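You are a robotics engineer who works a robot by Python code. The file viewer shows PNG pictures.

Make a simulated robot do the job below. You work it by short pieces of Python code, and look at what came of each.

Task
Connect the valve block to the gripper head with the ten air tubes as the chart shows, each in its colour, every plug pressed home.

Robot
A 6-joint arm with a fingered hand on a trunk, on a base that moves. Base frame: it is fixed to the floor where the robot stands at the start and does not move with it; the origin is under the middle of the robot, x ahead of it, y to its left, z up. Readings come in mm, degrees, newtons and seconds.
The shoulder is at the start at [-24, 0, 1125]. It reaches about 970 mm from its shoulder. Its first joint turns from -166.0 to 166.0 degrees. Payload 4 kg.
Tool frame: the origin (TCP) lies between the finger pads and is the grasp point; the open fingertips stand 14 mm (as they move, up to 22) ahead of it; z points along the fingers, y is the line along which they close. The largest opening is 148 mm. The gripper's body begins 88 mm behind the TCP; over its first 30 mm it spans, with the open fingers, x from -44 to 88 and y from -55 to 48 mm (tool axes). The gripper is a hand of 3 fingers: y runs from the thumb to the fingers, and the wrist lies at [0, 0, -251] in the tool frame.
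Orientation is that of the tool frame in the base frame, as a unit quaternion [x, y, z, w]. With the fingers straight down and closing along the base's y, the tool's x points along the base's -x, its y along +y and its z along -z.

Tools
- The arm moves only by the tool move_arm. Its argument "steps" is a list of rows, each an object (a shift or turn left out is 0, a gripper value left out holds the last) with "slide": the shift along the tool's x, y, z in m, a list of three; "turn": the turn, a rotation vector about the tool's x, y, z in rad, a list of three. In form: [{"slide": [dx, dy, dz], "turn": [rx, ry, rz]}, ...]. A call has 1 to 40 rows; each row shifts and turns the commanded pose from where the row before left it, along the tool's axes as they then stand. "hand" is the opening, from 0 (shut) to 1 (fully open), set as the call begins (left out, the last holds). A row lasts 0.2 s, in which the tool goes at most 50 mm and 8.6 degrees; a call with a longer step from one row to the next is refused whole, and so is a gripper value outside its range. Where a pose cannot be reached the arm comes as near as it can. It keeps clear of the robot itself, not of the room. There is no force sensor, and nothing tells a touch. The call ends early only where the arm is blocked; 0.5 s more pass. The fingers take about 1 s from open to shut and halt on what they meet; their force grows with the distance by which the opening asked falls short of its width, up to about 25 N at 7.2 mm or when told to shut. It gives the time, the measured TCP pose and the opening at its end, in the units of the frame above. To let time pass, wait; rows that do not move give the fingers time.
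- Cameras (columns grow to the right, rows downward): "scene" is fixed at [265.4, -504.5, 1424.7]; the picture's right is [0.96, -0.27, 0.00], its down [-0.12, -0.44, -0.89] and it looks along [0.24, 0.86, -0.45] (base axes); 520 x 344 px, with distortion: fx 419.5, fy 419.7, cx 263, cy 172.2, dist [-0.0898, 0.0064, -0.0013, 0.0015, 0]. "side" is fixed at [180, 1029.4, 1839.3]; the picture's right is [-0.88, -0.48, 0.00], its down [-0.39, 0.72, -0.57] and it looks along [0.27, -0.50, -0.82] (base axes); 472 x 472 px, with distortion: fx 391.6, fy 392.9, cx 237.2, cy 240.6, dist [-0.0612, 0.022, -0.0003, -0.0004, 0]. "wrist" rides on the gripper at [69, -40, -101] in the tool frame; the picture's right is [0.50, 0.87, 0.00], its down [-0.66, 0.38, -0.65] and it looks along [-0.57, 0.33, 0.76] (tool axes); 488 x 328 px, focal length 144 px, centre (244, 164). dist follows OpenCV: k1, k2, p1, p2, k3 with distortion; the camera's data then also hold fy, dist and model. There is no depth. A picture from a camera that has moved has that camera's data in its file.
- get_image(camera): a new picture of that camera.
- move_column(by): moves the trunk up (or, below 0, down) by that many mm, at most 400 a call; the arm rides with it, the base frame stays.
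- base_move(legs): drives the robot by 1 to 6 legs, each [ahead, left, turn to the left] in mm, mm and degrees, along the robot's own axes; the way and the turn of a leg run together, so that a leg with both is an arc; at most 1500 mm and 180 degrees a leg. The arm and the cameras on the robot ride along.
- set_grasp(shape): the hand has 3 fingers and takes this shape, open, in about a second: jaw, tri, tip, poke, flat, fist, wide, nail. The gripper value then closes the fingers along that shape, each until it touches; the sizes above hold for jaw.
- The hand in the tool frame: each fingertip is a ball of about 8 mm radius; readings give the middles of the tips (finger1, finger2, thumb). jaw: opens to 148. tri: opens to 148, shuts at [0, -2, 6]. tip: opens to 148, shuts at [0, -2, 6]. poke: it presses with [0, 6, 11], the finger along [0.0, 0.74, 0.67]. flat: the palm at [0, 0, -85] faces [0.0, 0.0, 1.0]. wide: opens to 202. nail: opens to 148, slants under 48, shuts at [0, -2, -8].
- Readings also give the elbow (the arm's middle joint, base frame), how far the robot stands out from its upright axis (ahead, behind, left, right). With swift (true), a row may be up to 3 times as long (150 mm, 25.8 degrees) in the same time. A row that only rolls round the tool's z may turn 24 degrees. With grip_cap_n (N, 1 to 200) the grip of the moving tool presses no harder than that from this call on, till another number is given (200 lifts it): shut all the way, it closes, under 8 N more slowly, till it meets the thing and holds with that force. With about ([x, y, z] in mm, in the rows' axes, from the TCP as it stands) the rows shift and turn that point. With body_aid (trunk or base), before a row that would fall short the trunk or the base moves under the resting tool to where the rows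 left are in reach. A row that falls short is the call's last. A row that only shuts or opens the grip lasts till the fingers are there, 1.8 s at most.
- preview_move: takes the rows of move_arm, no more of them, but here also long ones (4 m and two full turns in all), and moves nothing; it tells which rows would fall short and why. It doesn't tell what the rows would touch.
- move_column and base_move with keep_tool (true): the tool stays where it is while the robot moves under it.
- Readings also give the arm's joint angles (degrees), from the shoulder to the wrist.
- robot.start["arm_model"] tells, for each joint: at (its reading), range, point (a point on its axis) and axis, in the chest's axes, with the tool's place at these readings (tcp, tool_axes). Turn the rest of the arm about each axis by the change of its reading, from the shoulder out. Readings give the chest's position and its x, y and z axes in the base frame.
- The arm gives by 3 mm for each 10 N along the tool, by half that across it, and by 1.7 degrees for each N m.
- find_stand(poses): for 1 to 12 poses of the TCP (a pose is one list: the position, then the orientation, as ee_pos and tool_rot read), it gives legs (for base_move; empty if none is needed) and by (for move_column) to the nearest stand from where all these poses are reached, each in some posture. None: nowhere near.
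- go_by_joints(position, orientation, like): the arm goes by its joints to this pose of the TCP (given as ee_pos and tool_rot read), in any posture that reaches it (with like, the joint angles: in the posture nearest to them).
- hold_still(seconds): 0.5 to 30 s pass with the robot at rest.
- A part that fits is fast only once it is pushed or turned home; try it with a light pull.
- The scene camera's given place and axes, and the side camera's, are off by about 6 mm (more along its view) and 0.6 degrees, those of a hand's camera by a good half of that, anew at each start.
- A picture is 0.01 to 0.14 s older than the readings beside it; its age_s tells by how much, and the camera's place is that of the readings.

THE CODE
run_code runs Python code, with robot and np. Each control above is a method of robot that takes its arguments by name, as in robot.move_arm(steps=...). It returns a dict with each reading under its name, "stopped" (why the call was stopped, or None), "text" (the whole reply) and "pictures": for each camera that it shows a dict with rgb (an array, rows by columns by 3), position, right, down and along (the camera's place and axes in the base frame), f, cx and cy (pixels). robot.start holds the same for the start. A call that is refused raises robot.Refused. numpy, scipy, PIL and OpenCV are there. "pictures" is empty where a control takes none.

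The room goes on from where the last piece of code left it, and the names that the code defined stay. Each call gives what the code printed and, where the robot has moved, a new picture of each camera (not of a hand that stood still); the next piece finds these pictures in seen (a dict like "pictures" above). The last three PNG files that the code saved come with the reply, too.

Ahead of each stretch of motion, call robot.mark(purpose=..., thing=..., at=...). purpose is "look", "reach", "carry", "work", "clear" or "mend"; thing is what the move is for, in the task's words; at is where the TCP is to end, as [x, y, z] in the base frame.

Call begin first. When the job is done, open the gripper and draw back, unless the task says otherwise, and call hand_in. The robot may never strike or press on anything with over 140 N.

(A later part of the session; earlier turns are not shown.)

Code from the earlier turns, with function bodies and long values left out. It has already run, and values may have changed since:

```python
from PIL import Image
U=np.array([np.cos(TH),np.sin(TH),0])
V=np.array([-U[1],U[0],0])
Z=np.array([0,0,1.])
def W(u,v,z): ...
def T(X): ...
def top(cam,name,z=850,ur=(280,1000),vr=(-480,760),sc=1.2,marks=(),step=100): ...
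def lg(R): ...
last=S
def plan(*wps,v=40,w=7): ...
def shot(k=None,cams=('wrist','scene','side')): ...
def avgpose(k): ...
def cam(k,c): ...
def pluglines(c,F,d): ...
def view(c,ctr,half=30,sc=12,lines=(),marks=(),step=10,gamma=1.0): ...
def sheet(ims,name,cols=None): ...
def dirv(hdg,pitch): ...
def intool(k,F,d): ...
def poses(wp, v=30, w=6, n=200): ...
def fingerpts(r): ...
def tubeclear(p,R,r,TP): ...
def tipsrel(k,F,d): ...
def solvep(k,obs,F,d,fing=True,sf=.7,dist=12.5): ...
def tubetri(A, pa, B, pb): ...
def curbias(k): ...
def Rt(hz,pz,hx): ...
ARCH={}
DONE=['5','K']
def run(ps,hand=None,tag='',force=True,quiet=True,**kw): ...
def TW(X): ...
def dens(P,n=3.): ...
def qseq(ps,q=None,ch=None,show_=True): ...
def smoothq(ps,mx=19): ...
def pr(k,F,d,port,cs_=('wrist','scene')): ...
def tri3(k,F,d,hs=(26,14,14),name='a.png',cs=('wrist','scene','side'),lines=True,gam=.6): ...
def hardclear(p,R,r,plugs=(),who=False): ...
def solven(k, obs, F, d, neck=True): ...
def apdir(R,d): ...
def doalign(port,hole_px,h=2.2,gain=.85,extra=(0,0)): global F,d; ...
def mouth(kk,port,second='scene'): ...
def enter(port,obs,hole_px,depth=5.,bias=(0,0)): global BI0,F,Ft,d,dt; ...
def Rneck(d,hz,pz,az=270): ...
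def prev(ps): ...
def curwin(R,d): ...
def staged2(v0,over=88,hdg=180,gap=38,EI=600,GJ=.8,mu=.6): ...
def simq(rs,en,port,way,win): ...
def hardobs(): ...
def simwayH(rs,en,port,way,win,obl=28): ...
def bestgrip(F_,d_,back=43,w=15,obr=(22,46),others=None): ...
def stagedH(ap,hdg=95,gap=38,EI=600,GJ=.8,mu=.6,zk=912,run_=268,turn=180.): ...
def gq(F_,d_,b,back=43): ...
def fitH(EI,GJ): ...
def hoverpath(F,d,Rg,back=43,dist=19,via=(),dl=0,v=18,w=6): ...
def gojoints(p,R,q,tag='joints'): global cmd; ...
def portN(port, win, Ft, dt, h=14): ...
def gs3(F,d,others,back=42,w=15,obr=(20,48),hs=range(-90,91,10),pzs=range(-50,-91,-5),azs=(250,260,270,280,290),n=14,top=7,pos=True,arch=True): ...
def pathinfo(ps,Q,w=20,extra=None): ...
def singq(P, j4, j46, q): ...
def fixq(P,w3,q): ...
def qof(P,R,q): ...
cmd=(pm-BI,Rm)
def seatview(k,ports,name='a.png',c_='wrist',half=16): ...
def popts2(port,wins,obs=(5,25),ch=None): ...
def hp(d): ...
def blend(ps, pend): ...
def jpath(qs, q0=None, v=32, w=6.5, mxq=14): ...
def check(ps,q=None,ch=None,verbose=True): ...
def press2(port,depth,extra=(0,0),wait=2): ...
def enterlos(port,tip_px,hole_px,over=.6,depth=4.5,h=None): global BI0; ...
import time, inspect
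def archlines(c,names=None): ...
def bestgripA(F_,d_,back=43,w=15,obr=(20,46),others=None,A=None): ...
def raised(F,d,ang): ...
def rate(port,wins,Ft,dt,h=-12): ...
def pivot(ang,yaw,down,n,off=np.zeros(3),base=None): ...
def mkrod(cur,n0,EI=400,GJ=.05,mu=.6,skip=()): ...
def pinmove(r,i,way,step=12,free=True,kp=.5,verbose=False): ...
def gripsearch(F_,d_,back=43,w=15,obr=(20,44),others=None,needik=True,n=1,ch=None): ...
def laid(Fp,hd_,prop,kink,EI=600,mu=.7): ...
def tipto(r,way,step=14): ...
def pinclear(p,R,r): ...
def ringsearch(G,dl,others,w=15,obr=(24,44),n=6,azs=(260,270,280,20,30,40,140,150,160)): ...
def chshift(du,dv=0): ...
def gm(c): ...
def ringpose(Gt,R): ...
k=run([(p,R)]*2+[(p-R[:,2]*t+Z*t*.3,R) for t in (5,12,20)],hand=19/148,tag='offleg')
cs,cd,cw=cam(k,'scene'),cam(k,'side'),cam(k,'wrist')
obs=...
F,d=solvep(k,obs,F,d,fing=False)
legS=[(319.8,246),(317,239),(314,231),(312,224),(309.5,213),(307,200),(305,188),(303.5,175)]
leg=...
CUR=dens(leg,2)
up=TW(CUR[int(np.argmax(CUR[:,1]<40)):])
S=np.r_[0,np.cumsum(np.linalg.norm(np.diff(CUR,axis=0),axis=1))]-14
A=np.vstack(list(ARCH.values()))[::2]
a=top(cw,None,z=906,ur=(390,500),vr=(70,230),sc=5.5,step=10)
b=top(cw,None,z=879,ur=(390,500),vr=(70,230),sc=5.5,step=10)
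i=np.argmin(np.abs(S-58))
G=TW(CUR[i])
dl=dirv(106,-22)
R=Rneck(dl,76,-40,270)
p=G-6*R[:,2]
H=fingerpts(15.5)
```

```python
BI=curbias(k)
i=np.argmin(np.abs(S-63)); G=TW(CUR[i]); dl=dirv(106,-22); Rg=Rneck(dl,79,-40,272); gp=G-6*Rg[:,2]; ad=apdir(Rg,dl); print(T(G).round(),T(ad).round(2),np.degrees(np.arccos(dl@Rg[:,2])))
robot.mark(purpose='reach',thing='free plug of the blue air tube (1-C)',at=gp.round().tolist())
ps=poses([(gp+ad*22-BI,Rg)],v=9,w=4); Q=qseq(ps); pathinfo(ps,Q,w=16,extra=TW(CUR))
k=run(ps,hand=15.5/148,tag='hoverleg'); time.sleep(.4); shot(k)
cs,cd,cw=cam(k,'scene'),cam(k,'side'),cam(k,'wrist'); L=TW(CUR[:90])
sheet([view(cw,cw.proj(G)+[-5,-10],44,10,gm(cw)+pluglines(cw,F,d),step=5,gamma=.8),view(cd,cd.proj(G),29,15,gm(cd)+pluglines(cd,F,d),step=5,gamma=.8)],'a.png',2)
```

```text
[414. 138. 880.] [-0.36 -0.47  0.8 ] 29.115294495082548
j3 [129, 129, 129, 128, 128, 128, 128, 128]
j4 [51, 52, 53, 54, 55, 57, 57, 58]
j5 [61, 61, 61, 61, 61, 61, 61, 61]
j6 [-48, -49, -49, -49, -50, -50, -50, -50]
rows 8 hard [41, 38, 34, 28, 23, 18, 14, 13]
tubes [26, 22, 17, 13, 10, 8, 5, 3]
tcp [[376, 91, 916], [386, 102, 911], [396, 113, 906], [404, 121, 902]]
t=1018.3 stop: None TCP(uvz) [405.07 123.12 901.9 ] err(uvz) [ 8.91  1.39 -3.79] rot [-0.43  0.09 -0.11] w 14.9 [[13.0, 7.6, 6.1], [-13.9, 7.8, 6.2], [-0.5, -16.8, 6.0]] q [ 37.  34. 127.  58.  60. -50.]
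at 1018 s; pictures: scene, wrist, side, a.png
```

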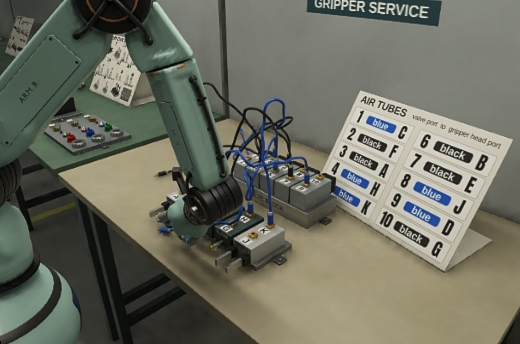

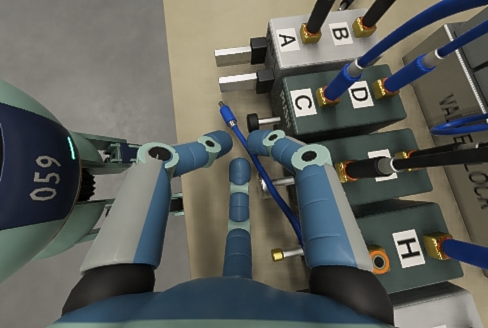

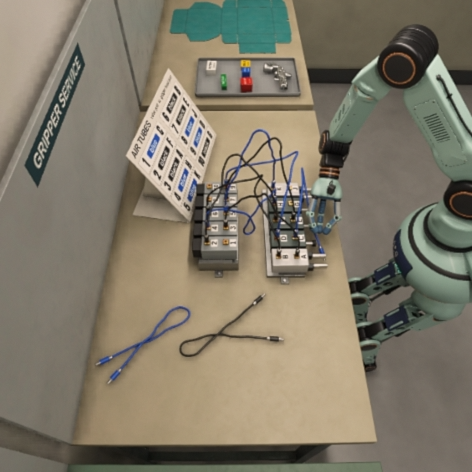

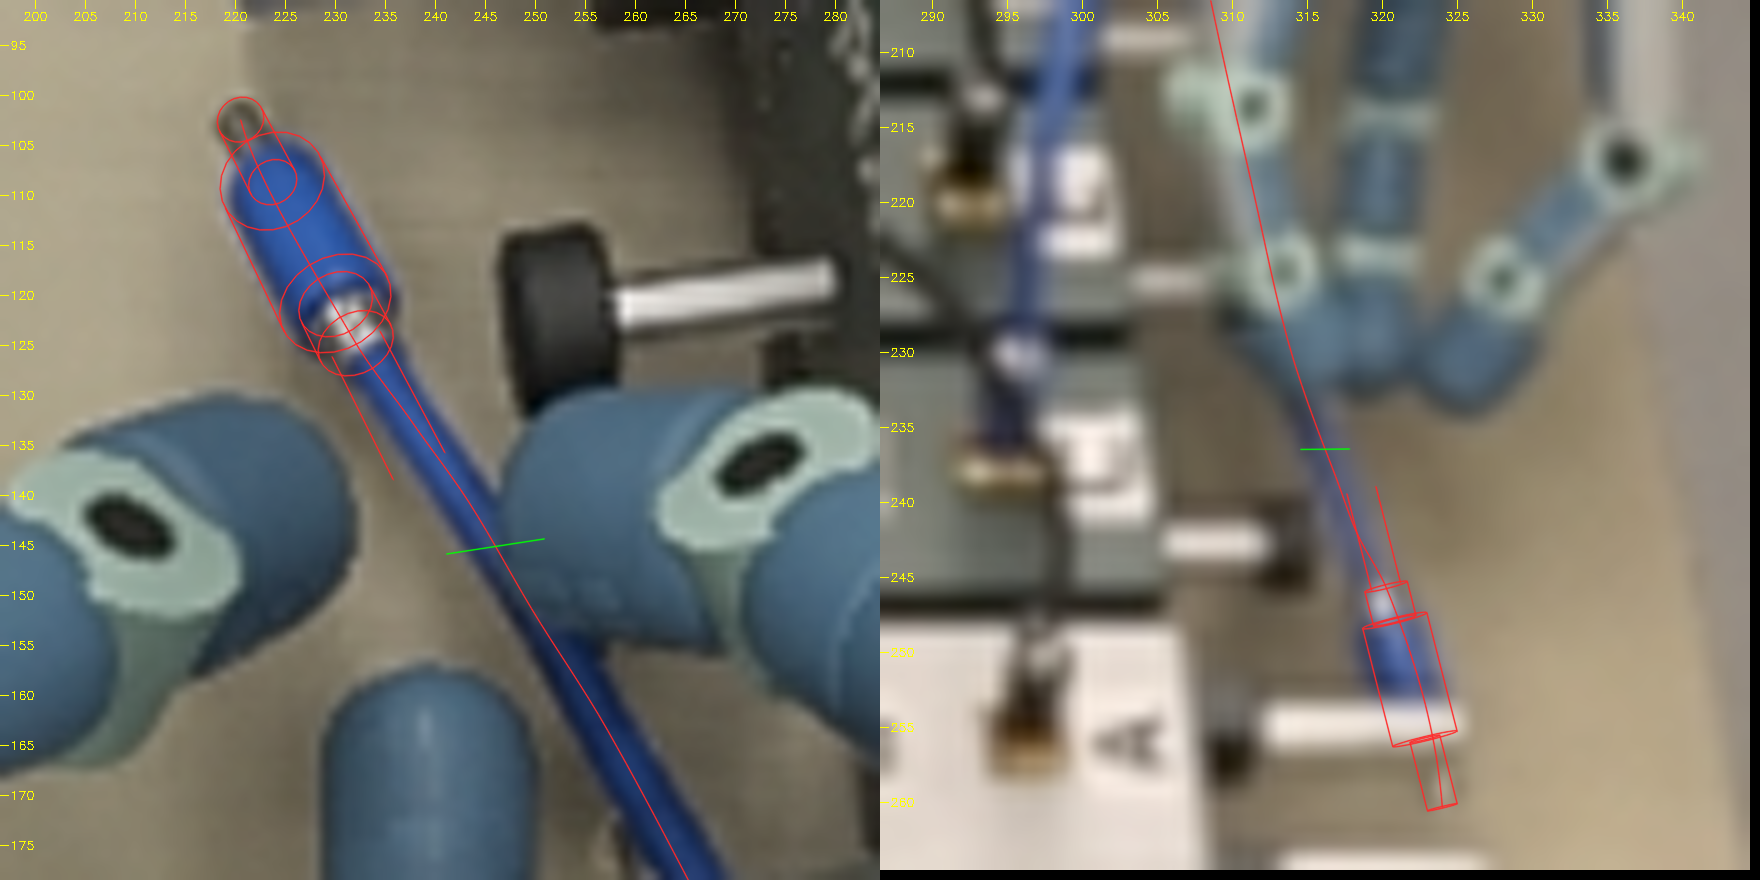

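```python
BI=curbias(k); w_=dl-(dl@Rg[:,2])*Rg[:,2]; w_/=np.linalg.norm(w_); print(T(w_).round(2))
k=run(plan((gp+w_*1.0-BI,Rg),v=6),hand=15.5/148,tag='downleg'); tipsrel(k,G,dl); kd=k
cw0=cam(k,'wrist'); p=cmd[0]
k=run([(p,Rg),(p+w_*1,Rg)]+[(p+w_*t,Rg) for t in (5,10,14)],hand=7.5/148,tag='ringleg',grip_cap_n=14); print(last['grip_width'])
cs,cd,cw=cam(k,'scene'),cam(k,'side'),cam(k,'wrist')
sheet([view(cw0,(232,138),44,10,gm(cw0),step=5,gamma=.8),view(cw,(232,138),44,10,step=5,gamma=.8)],'a.png',2)
```

```text
[-0.79  0.48  0.38]
t=1019.8 stop: None TCP(uvz) [411.89 132.82 883.7 ] err(uvz) [ 8.5   0.65 -5.02] rot [-0.29  0.07 -0.03] w 14.9 [[13.0, 7.6, 6.1], [-13.9, 7.8, 6.2], [-0.5, -16.8, 6.0]] q [ 35.  36. 126.  61.  59. -51.]
tips: dist to axis [14.  16.1 14.8] along [-3.3 -3.9  8.3]
t=1021.8 stop: None TCP(uvz) [399.93 140.11 890.1 ] err(uvz) [ 7.56  1.19 -4.  ] rot [-0.31  0.   -0.14] w 8.6 [[10.8, 6.5, 6.0], [-9.7, 5.8, 6.2], [0.9, -11.7, 5.8]] q [ 35.  34. 129.  62.  58. -53.]
8.6
at 1022 s; pictures: scene, wrist, side, a.png
```

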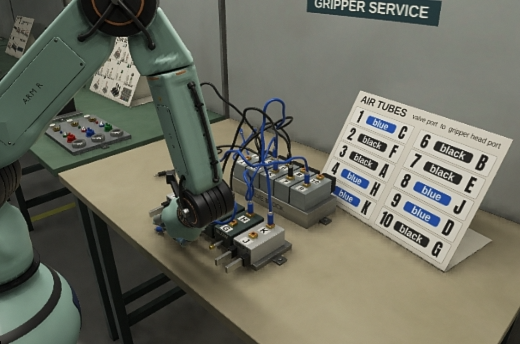

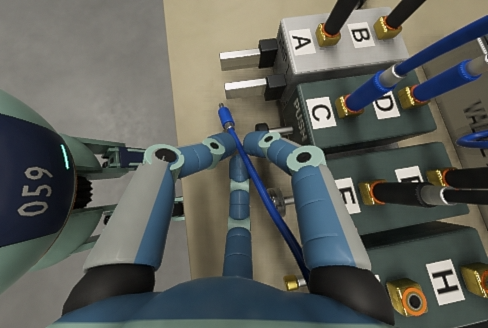

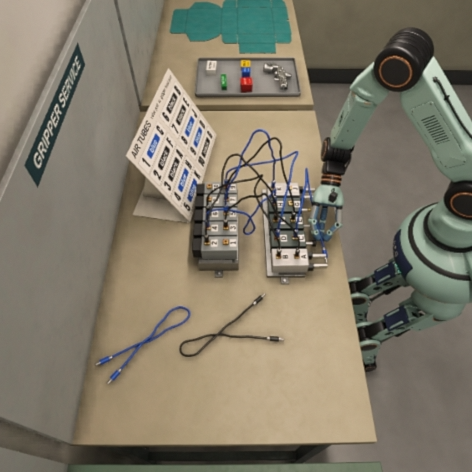

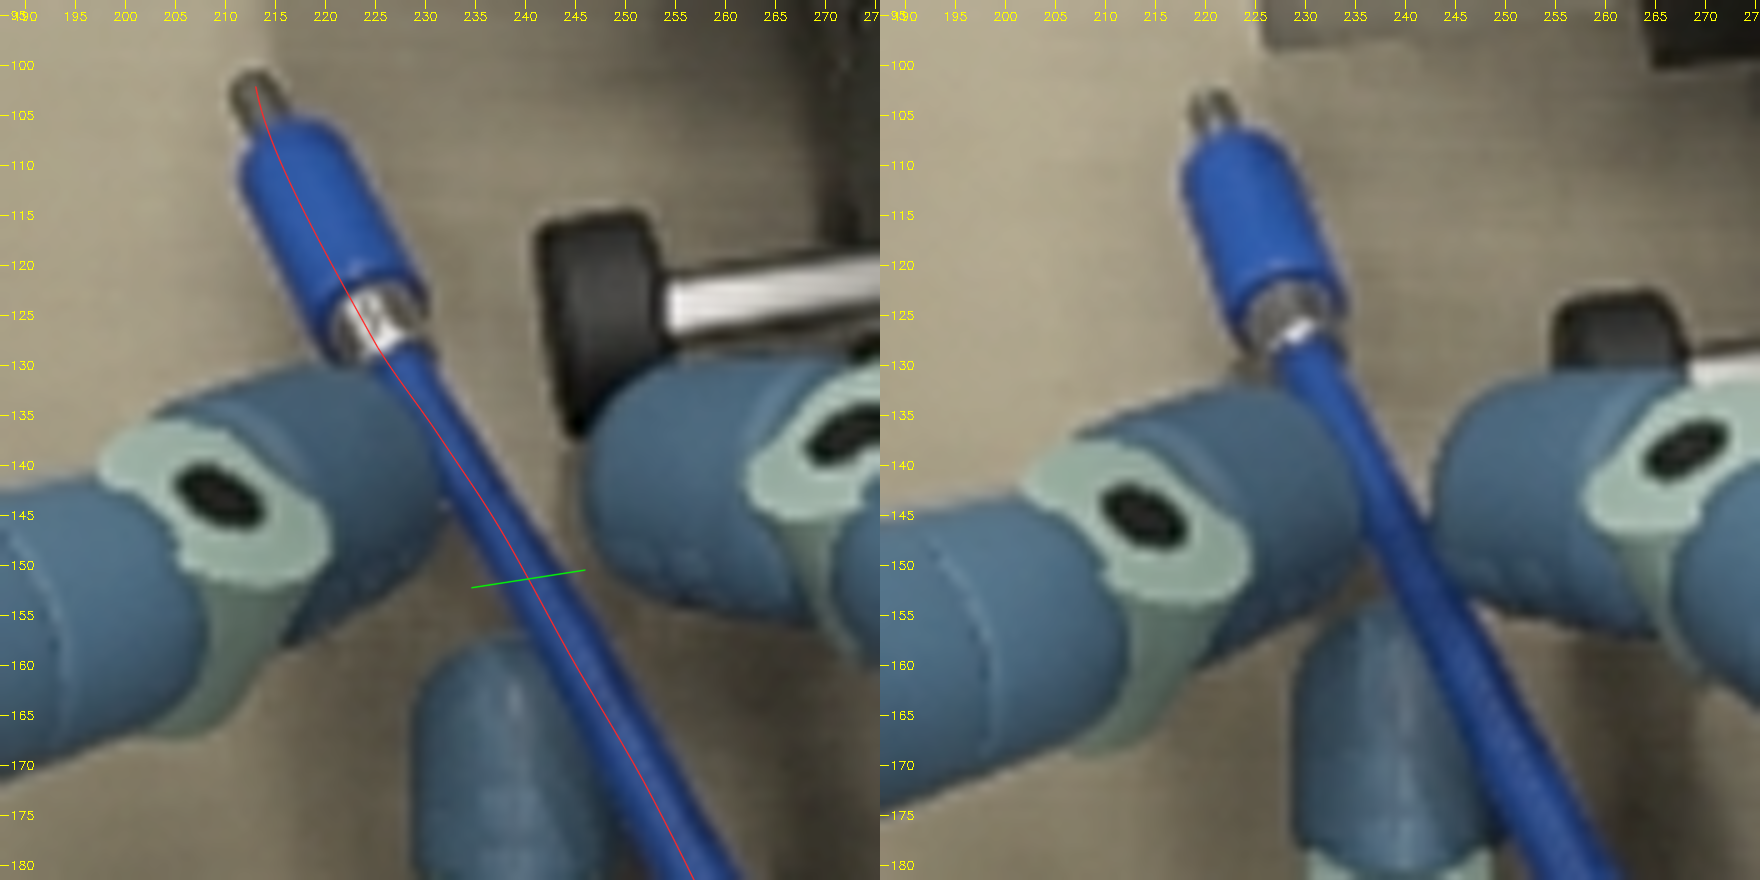

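```python
p=cmd[0]
k=run([(p,Rg),(p,Rg),(p+w_*2+Z*1,Rg),(p+w_*4+Z*3,Rg)],hand=3.5/148,tag='firmleg',grip_cap_n=14); print(last['grip_width'])
cs,cd,cw=cam(k,'scene'),cam(k,'side'),cam(k,'wrist')
sheet([view(cw,(232,132),44,10,step=5,gamma=.8),view(cd,(320,240),29,15,step=5,gamma=.8)],'a.png',2)
```

```text
t=1023.4 stop: None TCP(uvz) [395.83 140.57 893.4 ] err(uvz) [ 6.62 -0.27 -5.24] rot [-0.28 -0.03 -0.07] w 7.6 [[8.5, 3.1, 3.6], [-7.6, 4.1, 5.7], [-0.3, -8.3, 3.8]] q [ 35.  34. 130.  61.  58. -53.]
7.6
at 1023 s; pictures: scene, wrist, side, a.png
```

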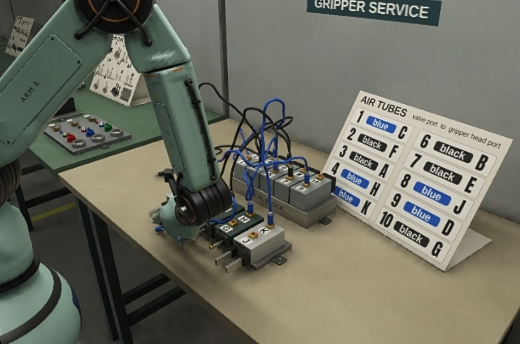

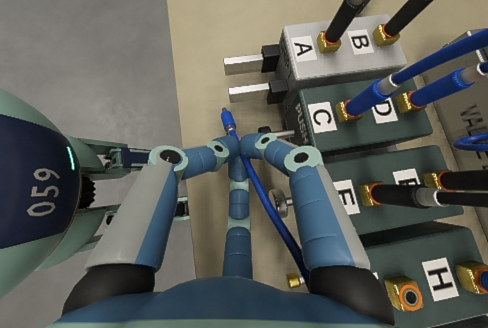

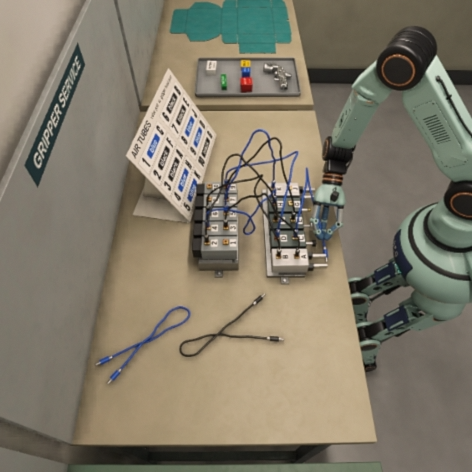

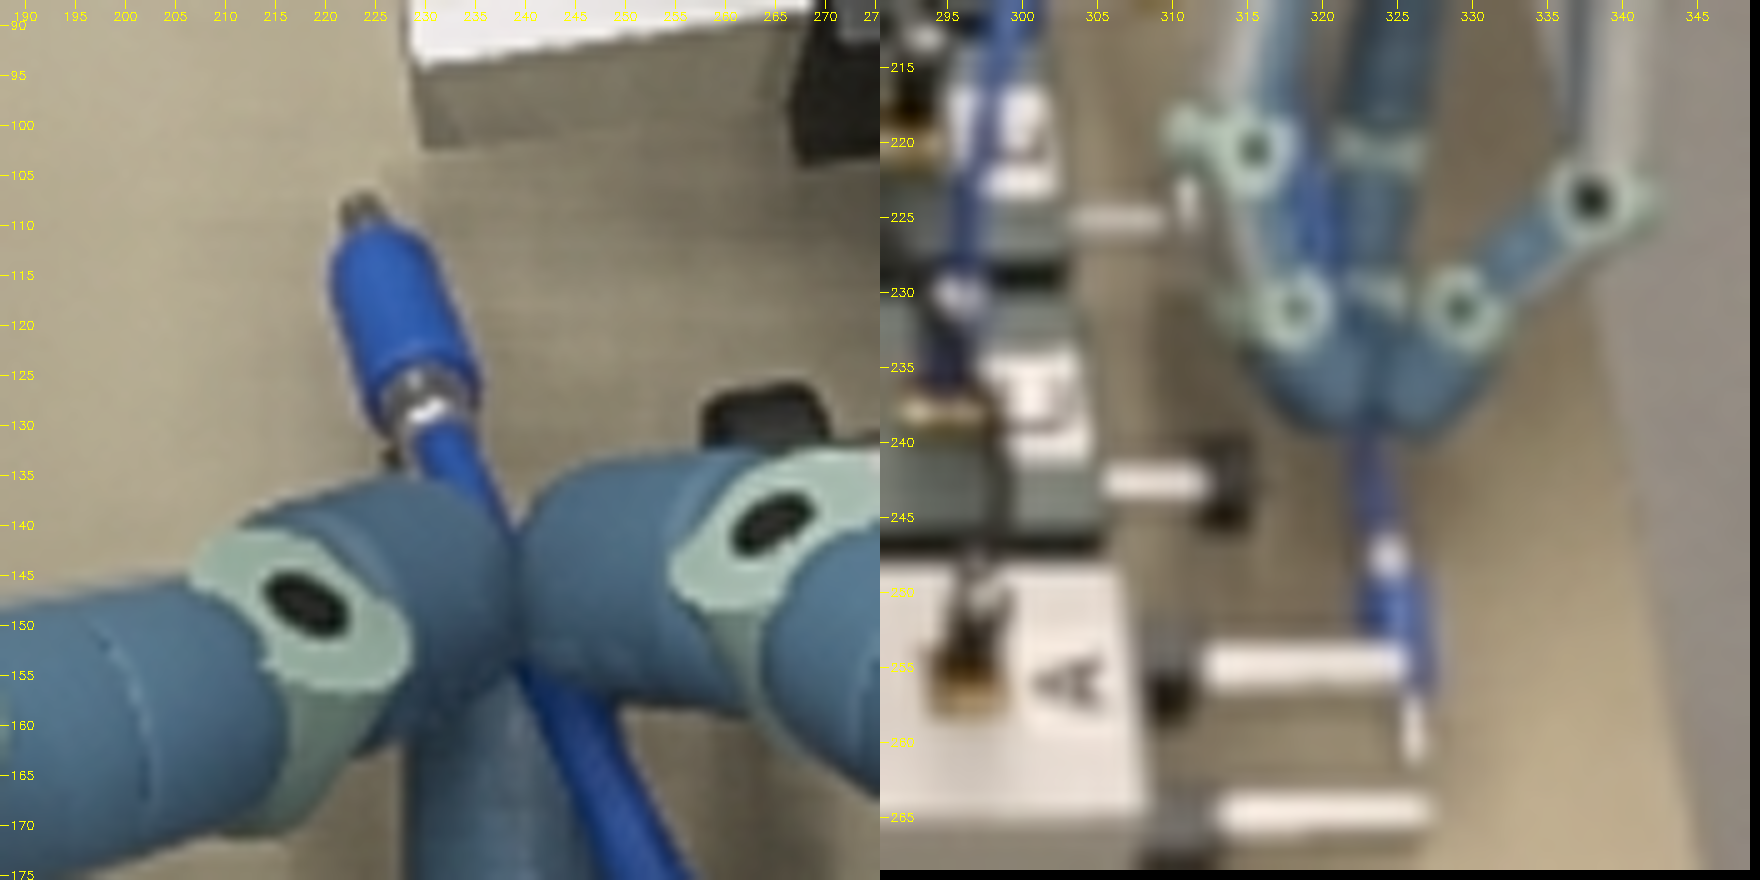

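```python
obs=[('wrist','tip',(223.6,109)),('wrist','front',(225.6,114.7)),('wrist','rear',(229.6,126.5)),('wrist','end',(231,130.5),1.),('side','tip',(326.2,261),.5),('side','front',(325.6,256.8),.7),('side','rear',(324.7,249),.5)]
F,d=solven(k,obs,F,d); Ft,dt=intool(k,F,d); print(T(F).round(1),hp(d))
rate('1',[190,200,210,225,240,255],Ft,dt,h=16)
rate('1',[190,200,210,225,240,255],Ft,dt,h=-32)
```

```text
res [-0.2 -0.3 -0.1  0.1  0.3  0.4  0.1  0.1 -0.2  1.1 -0.1  0.1 -0.2 -0.5  0.6 -0.2 -0.9] back 61.8
in tool F [ -0.2  -19.74  63.14] d [-0.03 -0.28  0.96] a' 73 az -95
[389.5 197.6 859.2] (97, -32)
190 no reach
200 {} (52.6, 'plug2', 'f2.0') [[-5, 54, 31, -5, 103, 169]]
210 {} (53.5, 'plug2', 'f2.0') [[-6, 52, 35, -8, 100, 160]]
225 {} (55.5, 'plug2', 'f2.0') [[-7, 49, 42, -11, 95, 147]]
240 {} (58.0, 'plug2', 'f2.0') [[-8, 45, 49, -14, 88, 135]]
255 {} (60.3, 'plug3', 'f0.0') [[-9, 42, 56, -17, 82, 122], [-9, 42, 56, 163, -82, -58]]
190 no reach
200 {'2F': (4, 64), '3A': (3, 33)} (14.5, 'plug2', 'f2.6') [[-5, 55, 39, -5, 95, 170]]
210 {'2F': (1, 67), '3A': (8, 37)} (18.2, 'plug2', 'f2.6') [[-6, 53, 42, -8, 93, 161]]
225 {'2F': (-2, 71)} (21.5, 'plug3', 'f0.0') [[-7, 50, 47, -11, 88, 148]]
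240 {'2F': (-5, 76)} (22.9, 'plug3', 'f0.0') [[-8, 47, 54, -14, 82, 136]]
255 {'2F': (-8, 79)} (25.9, 'plug3', 'f0.0') [[-9, 44, 60, -17, 76, 124], [-9, 44, 60, 163, -76, -56]]
at 1023 s; pictures: none, as the robot has not moved
```

```python
BI=curbias(k); R=cmd[1]; hz,pz=hp(R[:,2]); hx0=[h for h in range(-180,180) if np.linalg.norm(lg(Rt(hz,pz,h)@R.T))<.02]; print(hz,pz,hx0)
way=[(378,138,925,Rt(82,-47,46)),(368,200,985,Rt(86,-64,36)),(395,310,1025,Rt(90,-86,5)),(490,360,1055,Rt(190,-84,-30)),(605,325,1070,Rt(205,-78,-52))]
wp=[(W(*w[:3])-BI,w[3]) for w in way]; p_,R_=portN('1',210,Ft,dt,h=30); wp+=[(p_-BI+V*28-U*14,R_)]; p_,R_=portN('1',210,Ft,dt,h=16); wp+=[(p_-BI,R_)]
ps=smoothq(poses(wp,v=28,w=6.5)); Q=qseq(ps); pathinfo(ps,Q,w=6); prev(ps); print([int(T(p_+BI+R_@(Ft+14*dt))[2]) for p_,R_ in ps])
```

```text
79 -40 [50, 51, 52]
j3 [132, 134, 137, 139, 140, 140, 140, 138, 136, 133, 129, 125, 120, 116, 110, 105, 99, 92, 85, 77, 69, 62, 56, 51, 46, 42, 40, 39]
j4 [58, 53, 50, 46, 42, 37, 30, 22, 14, 7, 2, 0, -1, -2, -2, -2, -2, -2, -3, -3, -4, -4, -5, -6, -7, -7, -8, -8]
j5 [58, 55, 53, 50, 46, 43, 40, 39, 39, 41, 44, 47, 51, 54, 57, 61, 65, 69, 74, 79, 83, 88, 91, 94, 97, 98, 98, 98]
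j6 [-48, -38, -26, -14, 1, 18, 36, 55, 73, 89, 103, 113, 121, 128, 135, 141, 146, 151, 154, 157, 160, 162, 164, 165, 164, 162, 161, 160]
rows 28 hard [30, 49, 65, 78, 89, 96, 97, 101, 106, 113, 120, 126, 131, 136, 141, 146, 151, 152, 149, 149, 151, 138, 125, 114, 96, 76, 64, 59]
tubes [49, 59, 72, 90, 80, 74, 71, 72, 75, 80, 86, 91, 92, 91, 89, 84, 75, 64, 53, 49, 51, 58, 57, 58, 45, 33, 21, 14]
tcp [[389, 139, 904], [373, 149, 947], [368, 193, 981], [371, 235, 1000], [380, 273, 1012], [393, 306, 1023], [416, 331, 1035], [450, 351, 1046], [493, 360, 1056], [546, 350, 1065], [597, 329, 1070], [636, 291, 1068], [663, 243, 1062], [682, 206, 1049]]
preview: every row is in reach | fingertips at the last pose, as now bent (base frame): [[504.0, 504.0, 1044.0], [490.0, 512.0, 1043.0], [503.0, 517.0, 1040.0]]
[861, 878, 895, 909, 921, 928, 933, 937, 940, 944, 948, 954, 959, 964, 969, 973, 977, 982, 985, 988, 990, 989, 987, 985, 982, 976, 968, 965]
at 1023 s; pictures: scene, wrist, side
```

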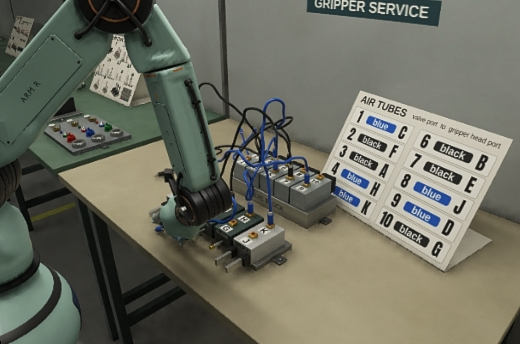

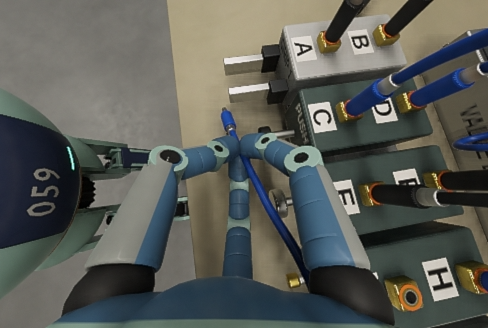

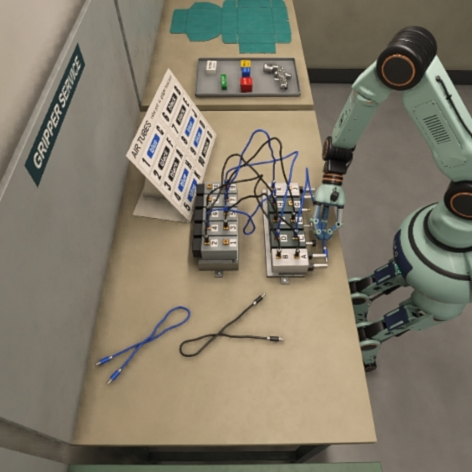

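```python
robot.mark(purpose='carry',thing='plug of the blue air tube to port 1',at=(ps[-1][0]+BI).round().tolist())
PS=ps; k=run(PS[:20],tag='carry1a'); time.sleep(.3); shot(k); print(last['grip_width'])
cs,cd,cw=cam(k,'scene'),cam(k,'side'),cam(k,'wrist')
sheet([view(cs,(185,160),70,6,step=10),view(cd,(295,255),70,6,step=10)],'a.png',2)
```

```text
t=1027.9 stop: None TCP(uvz) [ 572.79  343.31 1069.6 ] err(uvz) [ 8.04  2.74 -3.73] rot [ 0.28  0.22 -0.28] w 7.1 [[8.5, 3.1, 3.6], [-8.4, 4.6, 4.4], [-0.3, -8.3, 3.8]] q [-20.  29.  75.  -3.  79. 157.]
7.1
at 1028 s; pictures: scene, wrist, side, a.png
```

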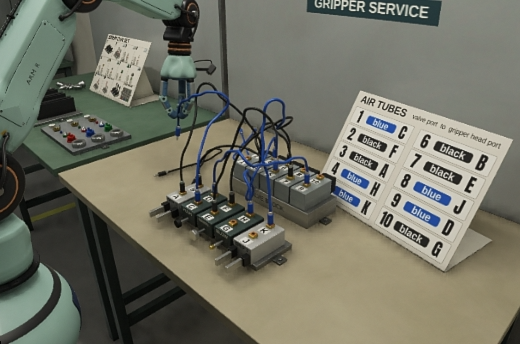

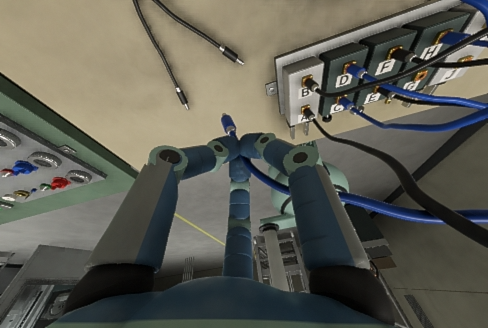

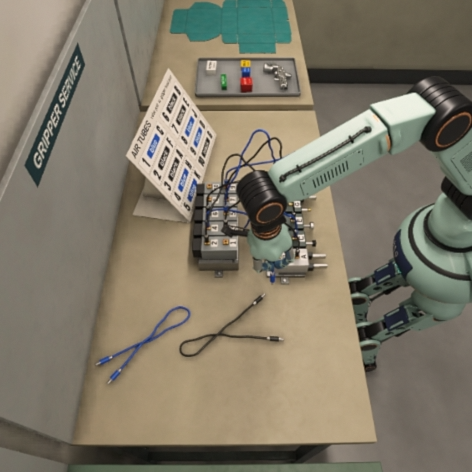

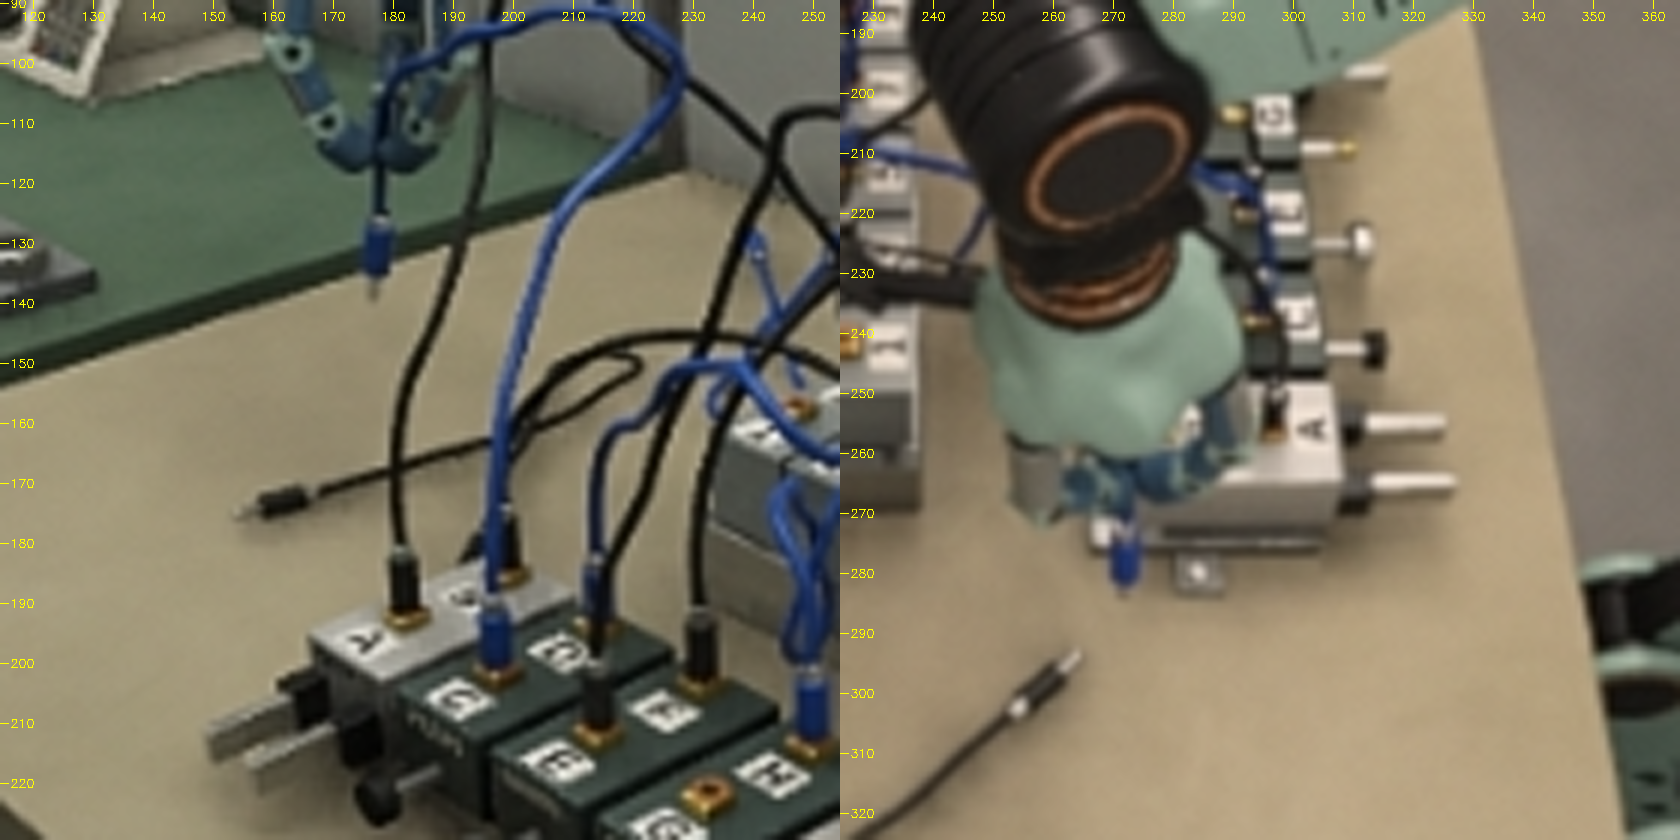

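```python
k=run(PS[20:],tag='carry1b'); time.sleep(.6); shot(k); print(last['grip_width'])
p,R=avgpose(k); F,d=p+R@Ft,R@dt; tri3(k,F,d,hs=(22,14,14)); pr(k,F,d,'1',('wrist','scene','side'))
```

```text
t=1029.9 stop: None TCP(uvz) [ 685.26  200.04 1044.8 ] err(uvz) [ 7.53 -0.39 -6.24] rot [-0.01 -0.02  0.07] w 7.1 [[8.5, 3.1, 3.6], [-8.4, 4.6, 4.4], [-0.3, -8.3, 3.8]] q [ -6.  52.  35.  -8. 100. 160.]
7.1
wrist {'tip': (223.5, 108.8), 'front': (225.5, 114.7), 'rear': (229.7, 126.7), 'end': (231.1, 130.6)}
scene {'tip': (247.3, 151.8), 'front': (247.2, 147.0), 'rear': (247.0, 138.6), 'end': (246.9, 136.1)}
side {'tip': (225.0, 238.0), 'front': (224.8, 235.0), 'rear': (224.6, 229.7), 'end': (224.6, 228.1)}
wrist {'tip': (223.5, 108.8), 'front': (225.5, 114.7), 'rear': (229.7, 126.7), 'end': (231.1, 130.6)} hole [221.3 103.4]
scene {'tip': (247.3, 151.8), 'front': (247.2, 147.0), 'rear': (247.0, 138.6), 'end': (246.9, 136.1)} hole [247.3 156.9]
side {'tip': (225.0, 238.0), 'front': (224.8, 235.0), 'rear': (224.6, 229.7), 'end': (224.6, 228.1)} hole [225.2 241.2]
at 1030 s; pictures: scene, wrist, side, a.png
```

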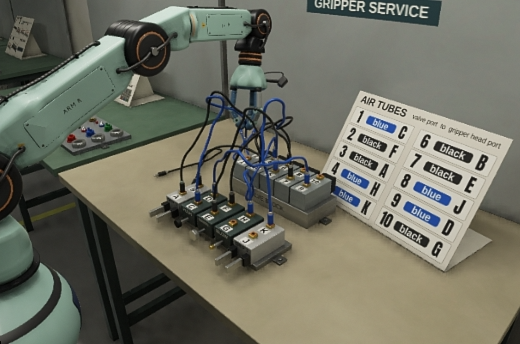

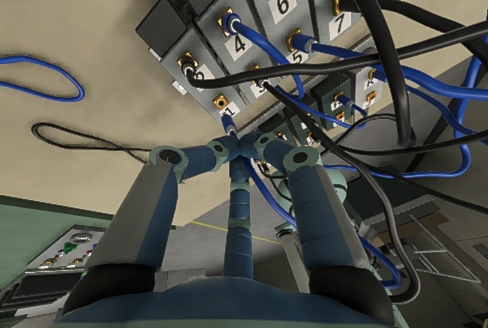

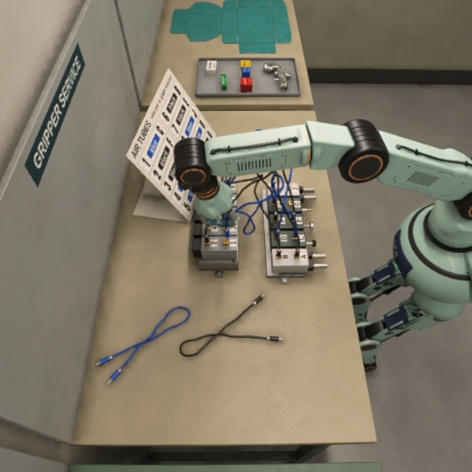

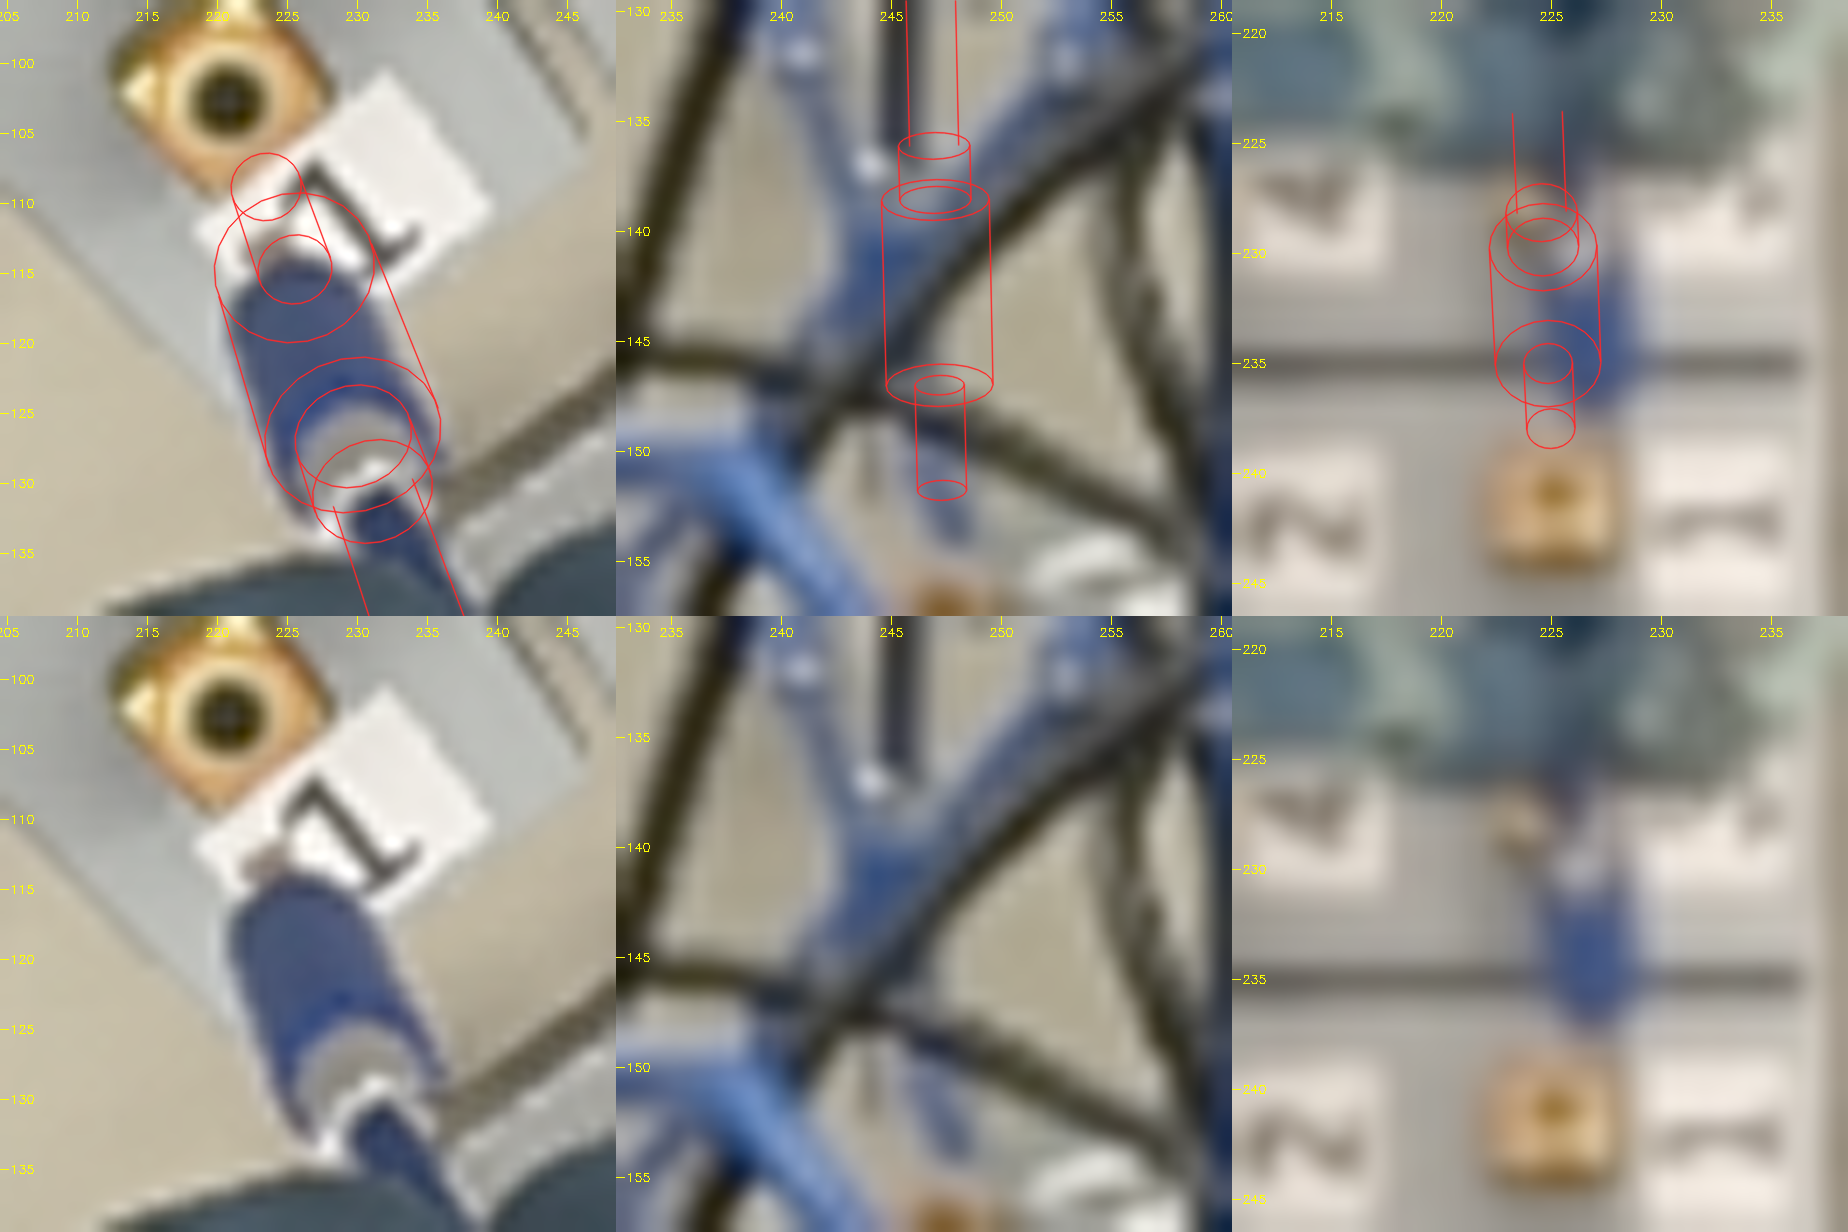

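```python
obs=[('wrist','tip',(223.7,113.6)),('wrist','front',(226,118.9)),('wrist','rear',(230.1,128.7)),('wrist','end',(231.3,131.9)),('scene','tip',(244.2,151.5),.5),('scene','end',(244.9,136.2),.5),('side','front',(226.9,235.3)),('side','rear',(226.5,230.3))]
F,d=solven(k,obs,F,d,neck=.3); Ft,dt=intool(k,F,d); print(T(F).round(1),hp(d))
BI=curbias(k)
k=doalign('1',(220.7,102.8),h=2.5); time.sleep(.5); shot(k); mouth(k,'1','side')
```

```text
res [ 0.7  0.5  0.2 -0.1  0.4  0.8  0.8  1.2  1.2  1.5  2.   0.8 -0.9  2.4 -2.2  0.1 -0.3  0.   0. ] back 63.1
in tool F [ -4.9  -16.92  64.63] d [-0.1  -0.25  0.96] a' 74 az -113
[681.6 202.4 977.8] (140, -85)
hole [1.1 0.1 0. ]
t=1030.8 stop: None TCP(uvz) [ 687.15  202.18 1034.2 ] err(uvz) [ 7.88  0.84 -4.63] rot [-0.07 -0.15 -0.03] w 7.1 [[8.5, 3.1, 3.6], [-8.4, 4.6, 4.4], [-0.3, -8.3, 3.8]] q [ -7.  49.  43. -10.  92. 163.]
tip [1.4 1.1 3.1] [-0.01  0.01 -1.  ]
wrist {'tip': (224.1, 113.8), 'front': (226.1, 118.8), 'rear': (230.3, 129.1), 'end': (231.7, 132.5)} hole [225.1 113.1]
scene {'tip': (247.4, 155.5), 'front': (247.3, 150.8), 'rear': (247.2, 142.5), 'end': (247.2, 140.0)} hole [247.3 156.9]
wrist {'tip': (224.1, 113.8), 'front': (226.1, 118.8), 'rear': (230.3, 129.1), 'end': (231.7, 132.5)} hole [225.1 113.1]
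side {'tip': (224.6, 240.9), 'front': (224.4, 238.0), 'rear': (224.1, 232.7), 'end': (224.0, 231.2)} hole [225.2 241.2]
at 1031 s; pictures: scene, wrist, side, a.png
```

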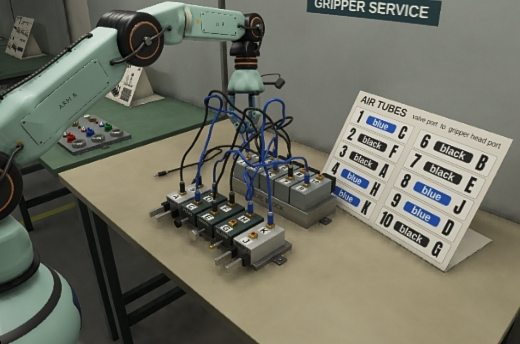

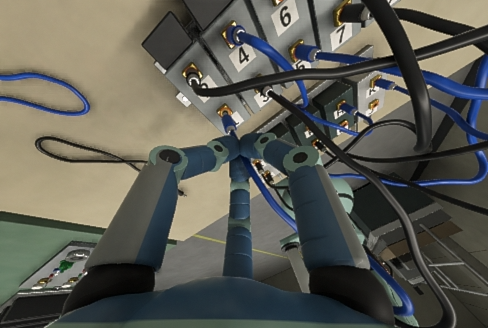

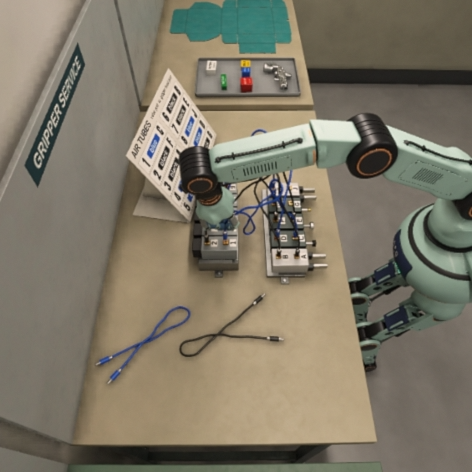

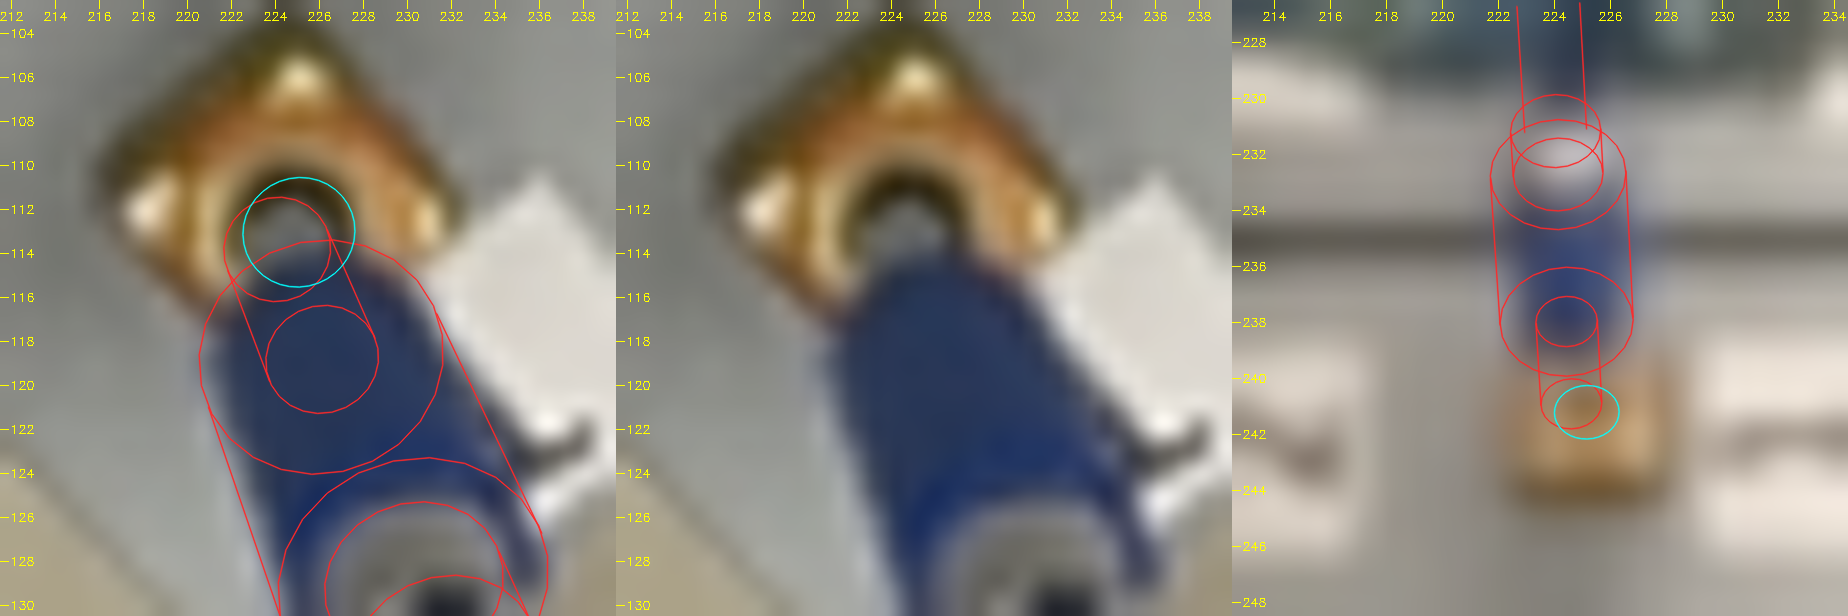

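```python
obs=[('wrist','tip',(224.5,113.9),.3),('wrist','front',(226.2,119.0),.3),('wrist','rear',(230.0,128.9)),('side','front',(224.6,237.6)),('side','rear',(224.4,232.9))]
_s=solven
def solven(k,obs,F,d,neck=.3): return _s(k,obs,F,d,neck)
k=enter('1',obs,(224.7,112.6),depth=6.5); solven=_s
```

```text
res [-0.1  0.   0.4 -0.2  0.3  0.6 -0.2  1.2 -0.8 -0.3 -0.3 -0.1  0. ] back 63.2
in tool F [ -4.94 -16.63  64.82] d [-0.1  -0.23  0.97] a' 75 az -112
hole [ 0.8 -0.   0. ] shift [-0.4 -0.8  0. ] h 3.0 [-0.02 -0.01 -1.  ]
t=1032.4 stop: None TCP(uvz) [ 688.15  201.51 1025.5 ] err(uvz) [ 9.26  0.98 -3.85] rot [ 0.01 -0.24 -0.03] w 7.1 [[8.5, 3.1, 3.6], [-8.4, 4.6, 4.4], [-0.3, -8.3, 3.8]] q [ -7.  49.  45. -10.  91. 163.]
give [ 0.2 -0.   1.3]
at 1032 s; pictures: scene, wrist, side, a.png
```

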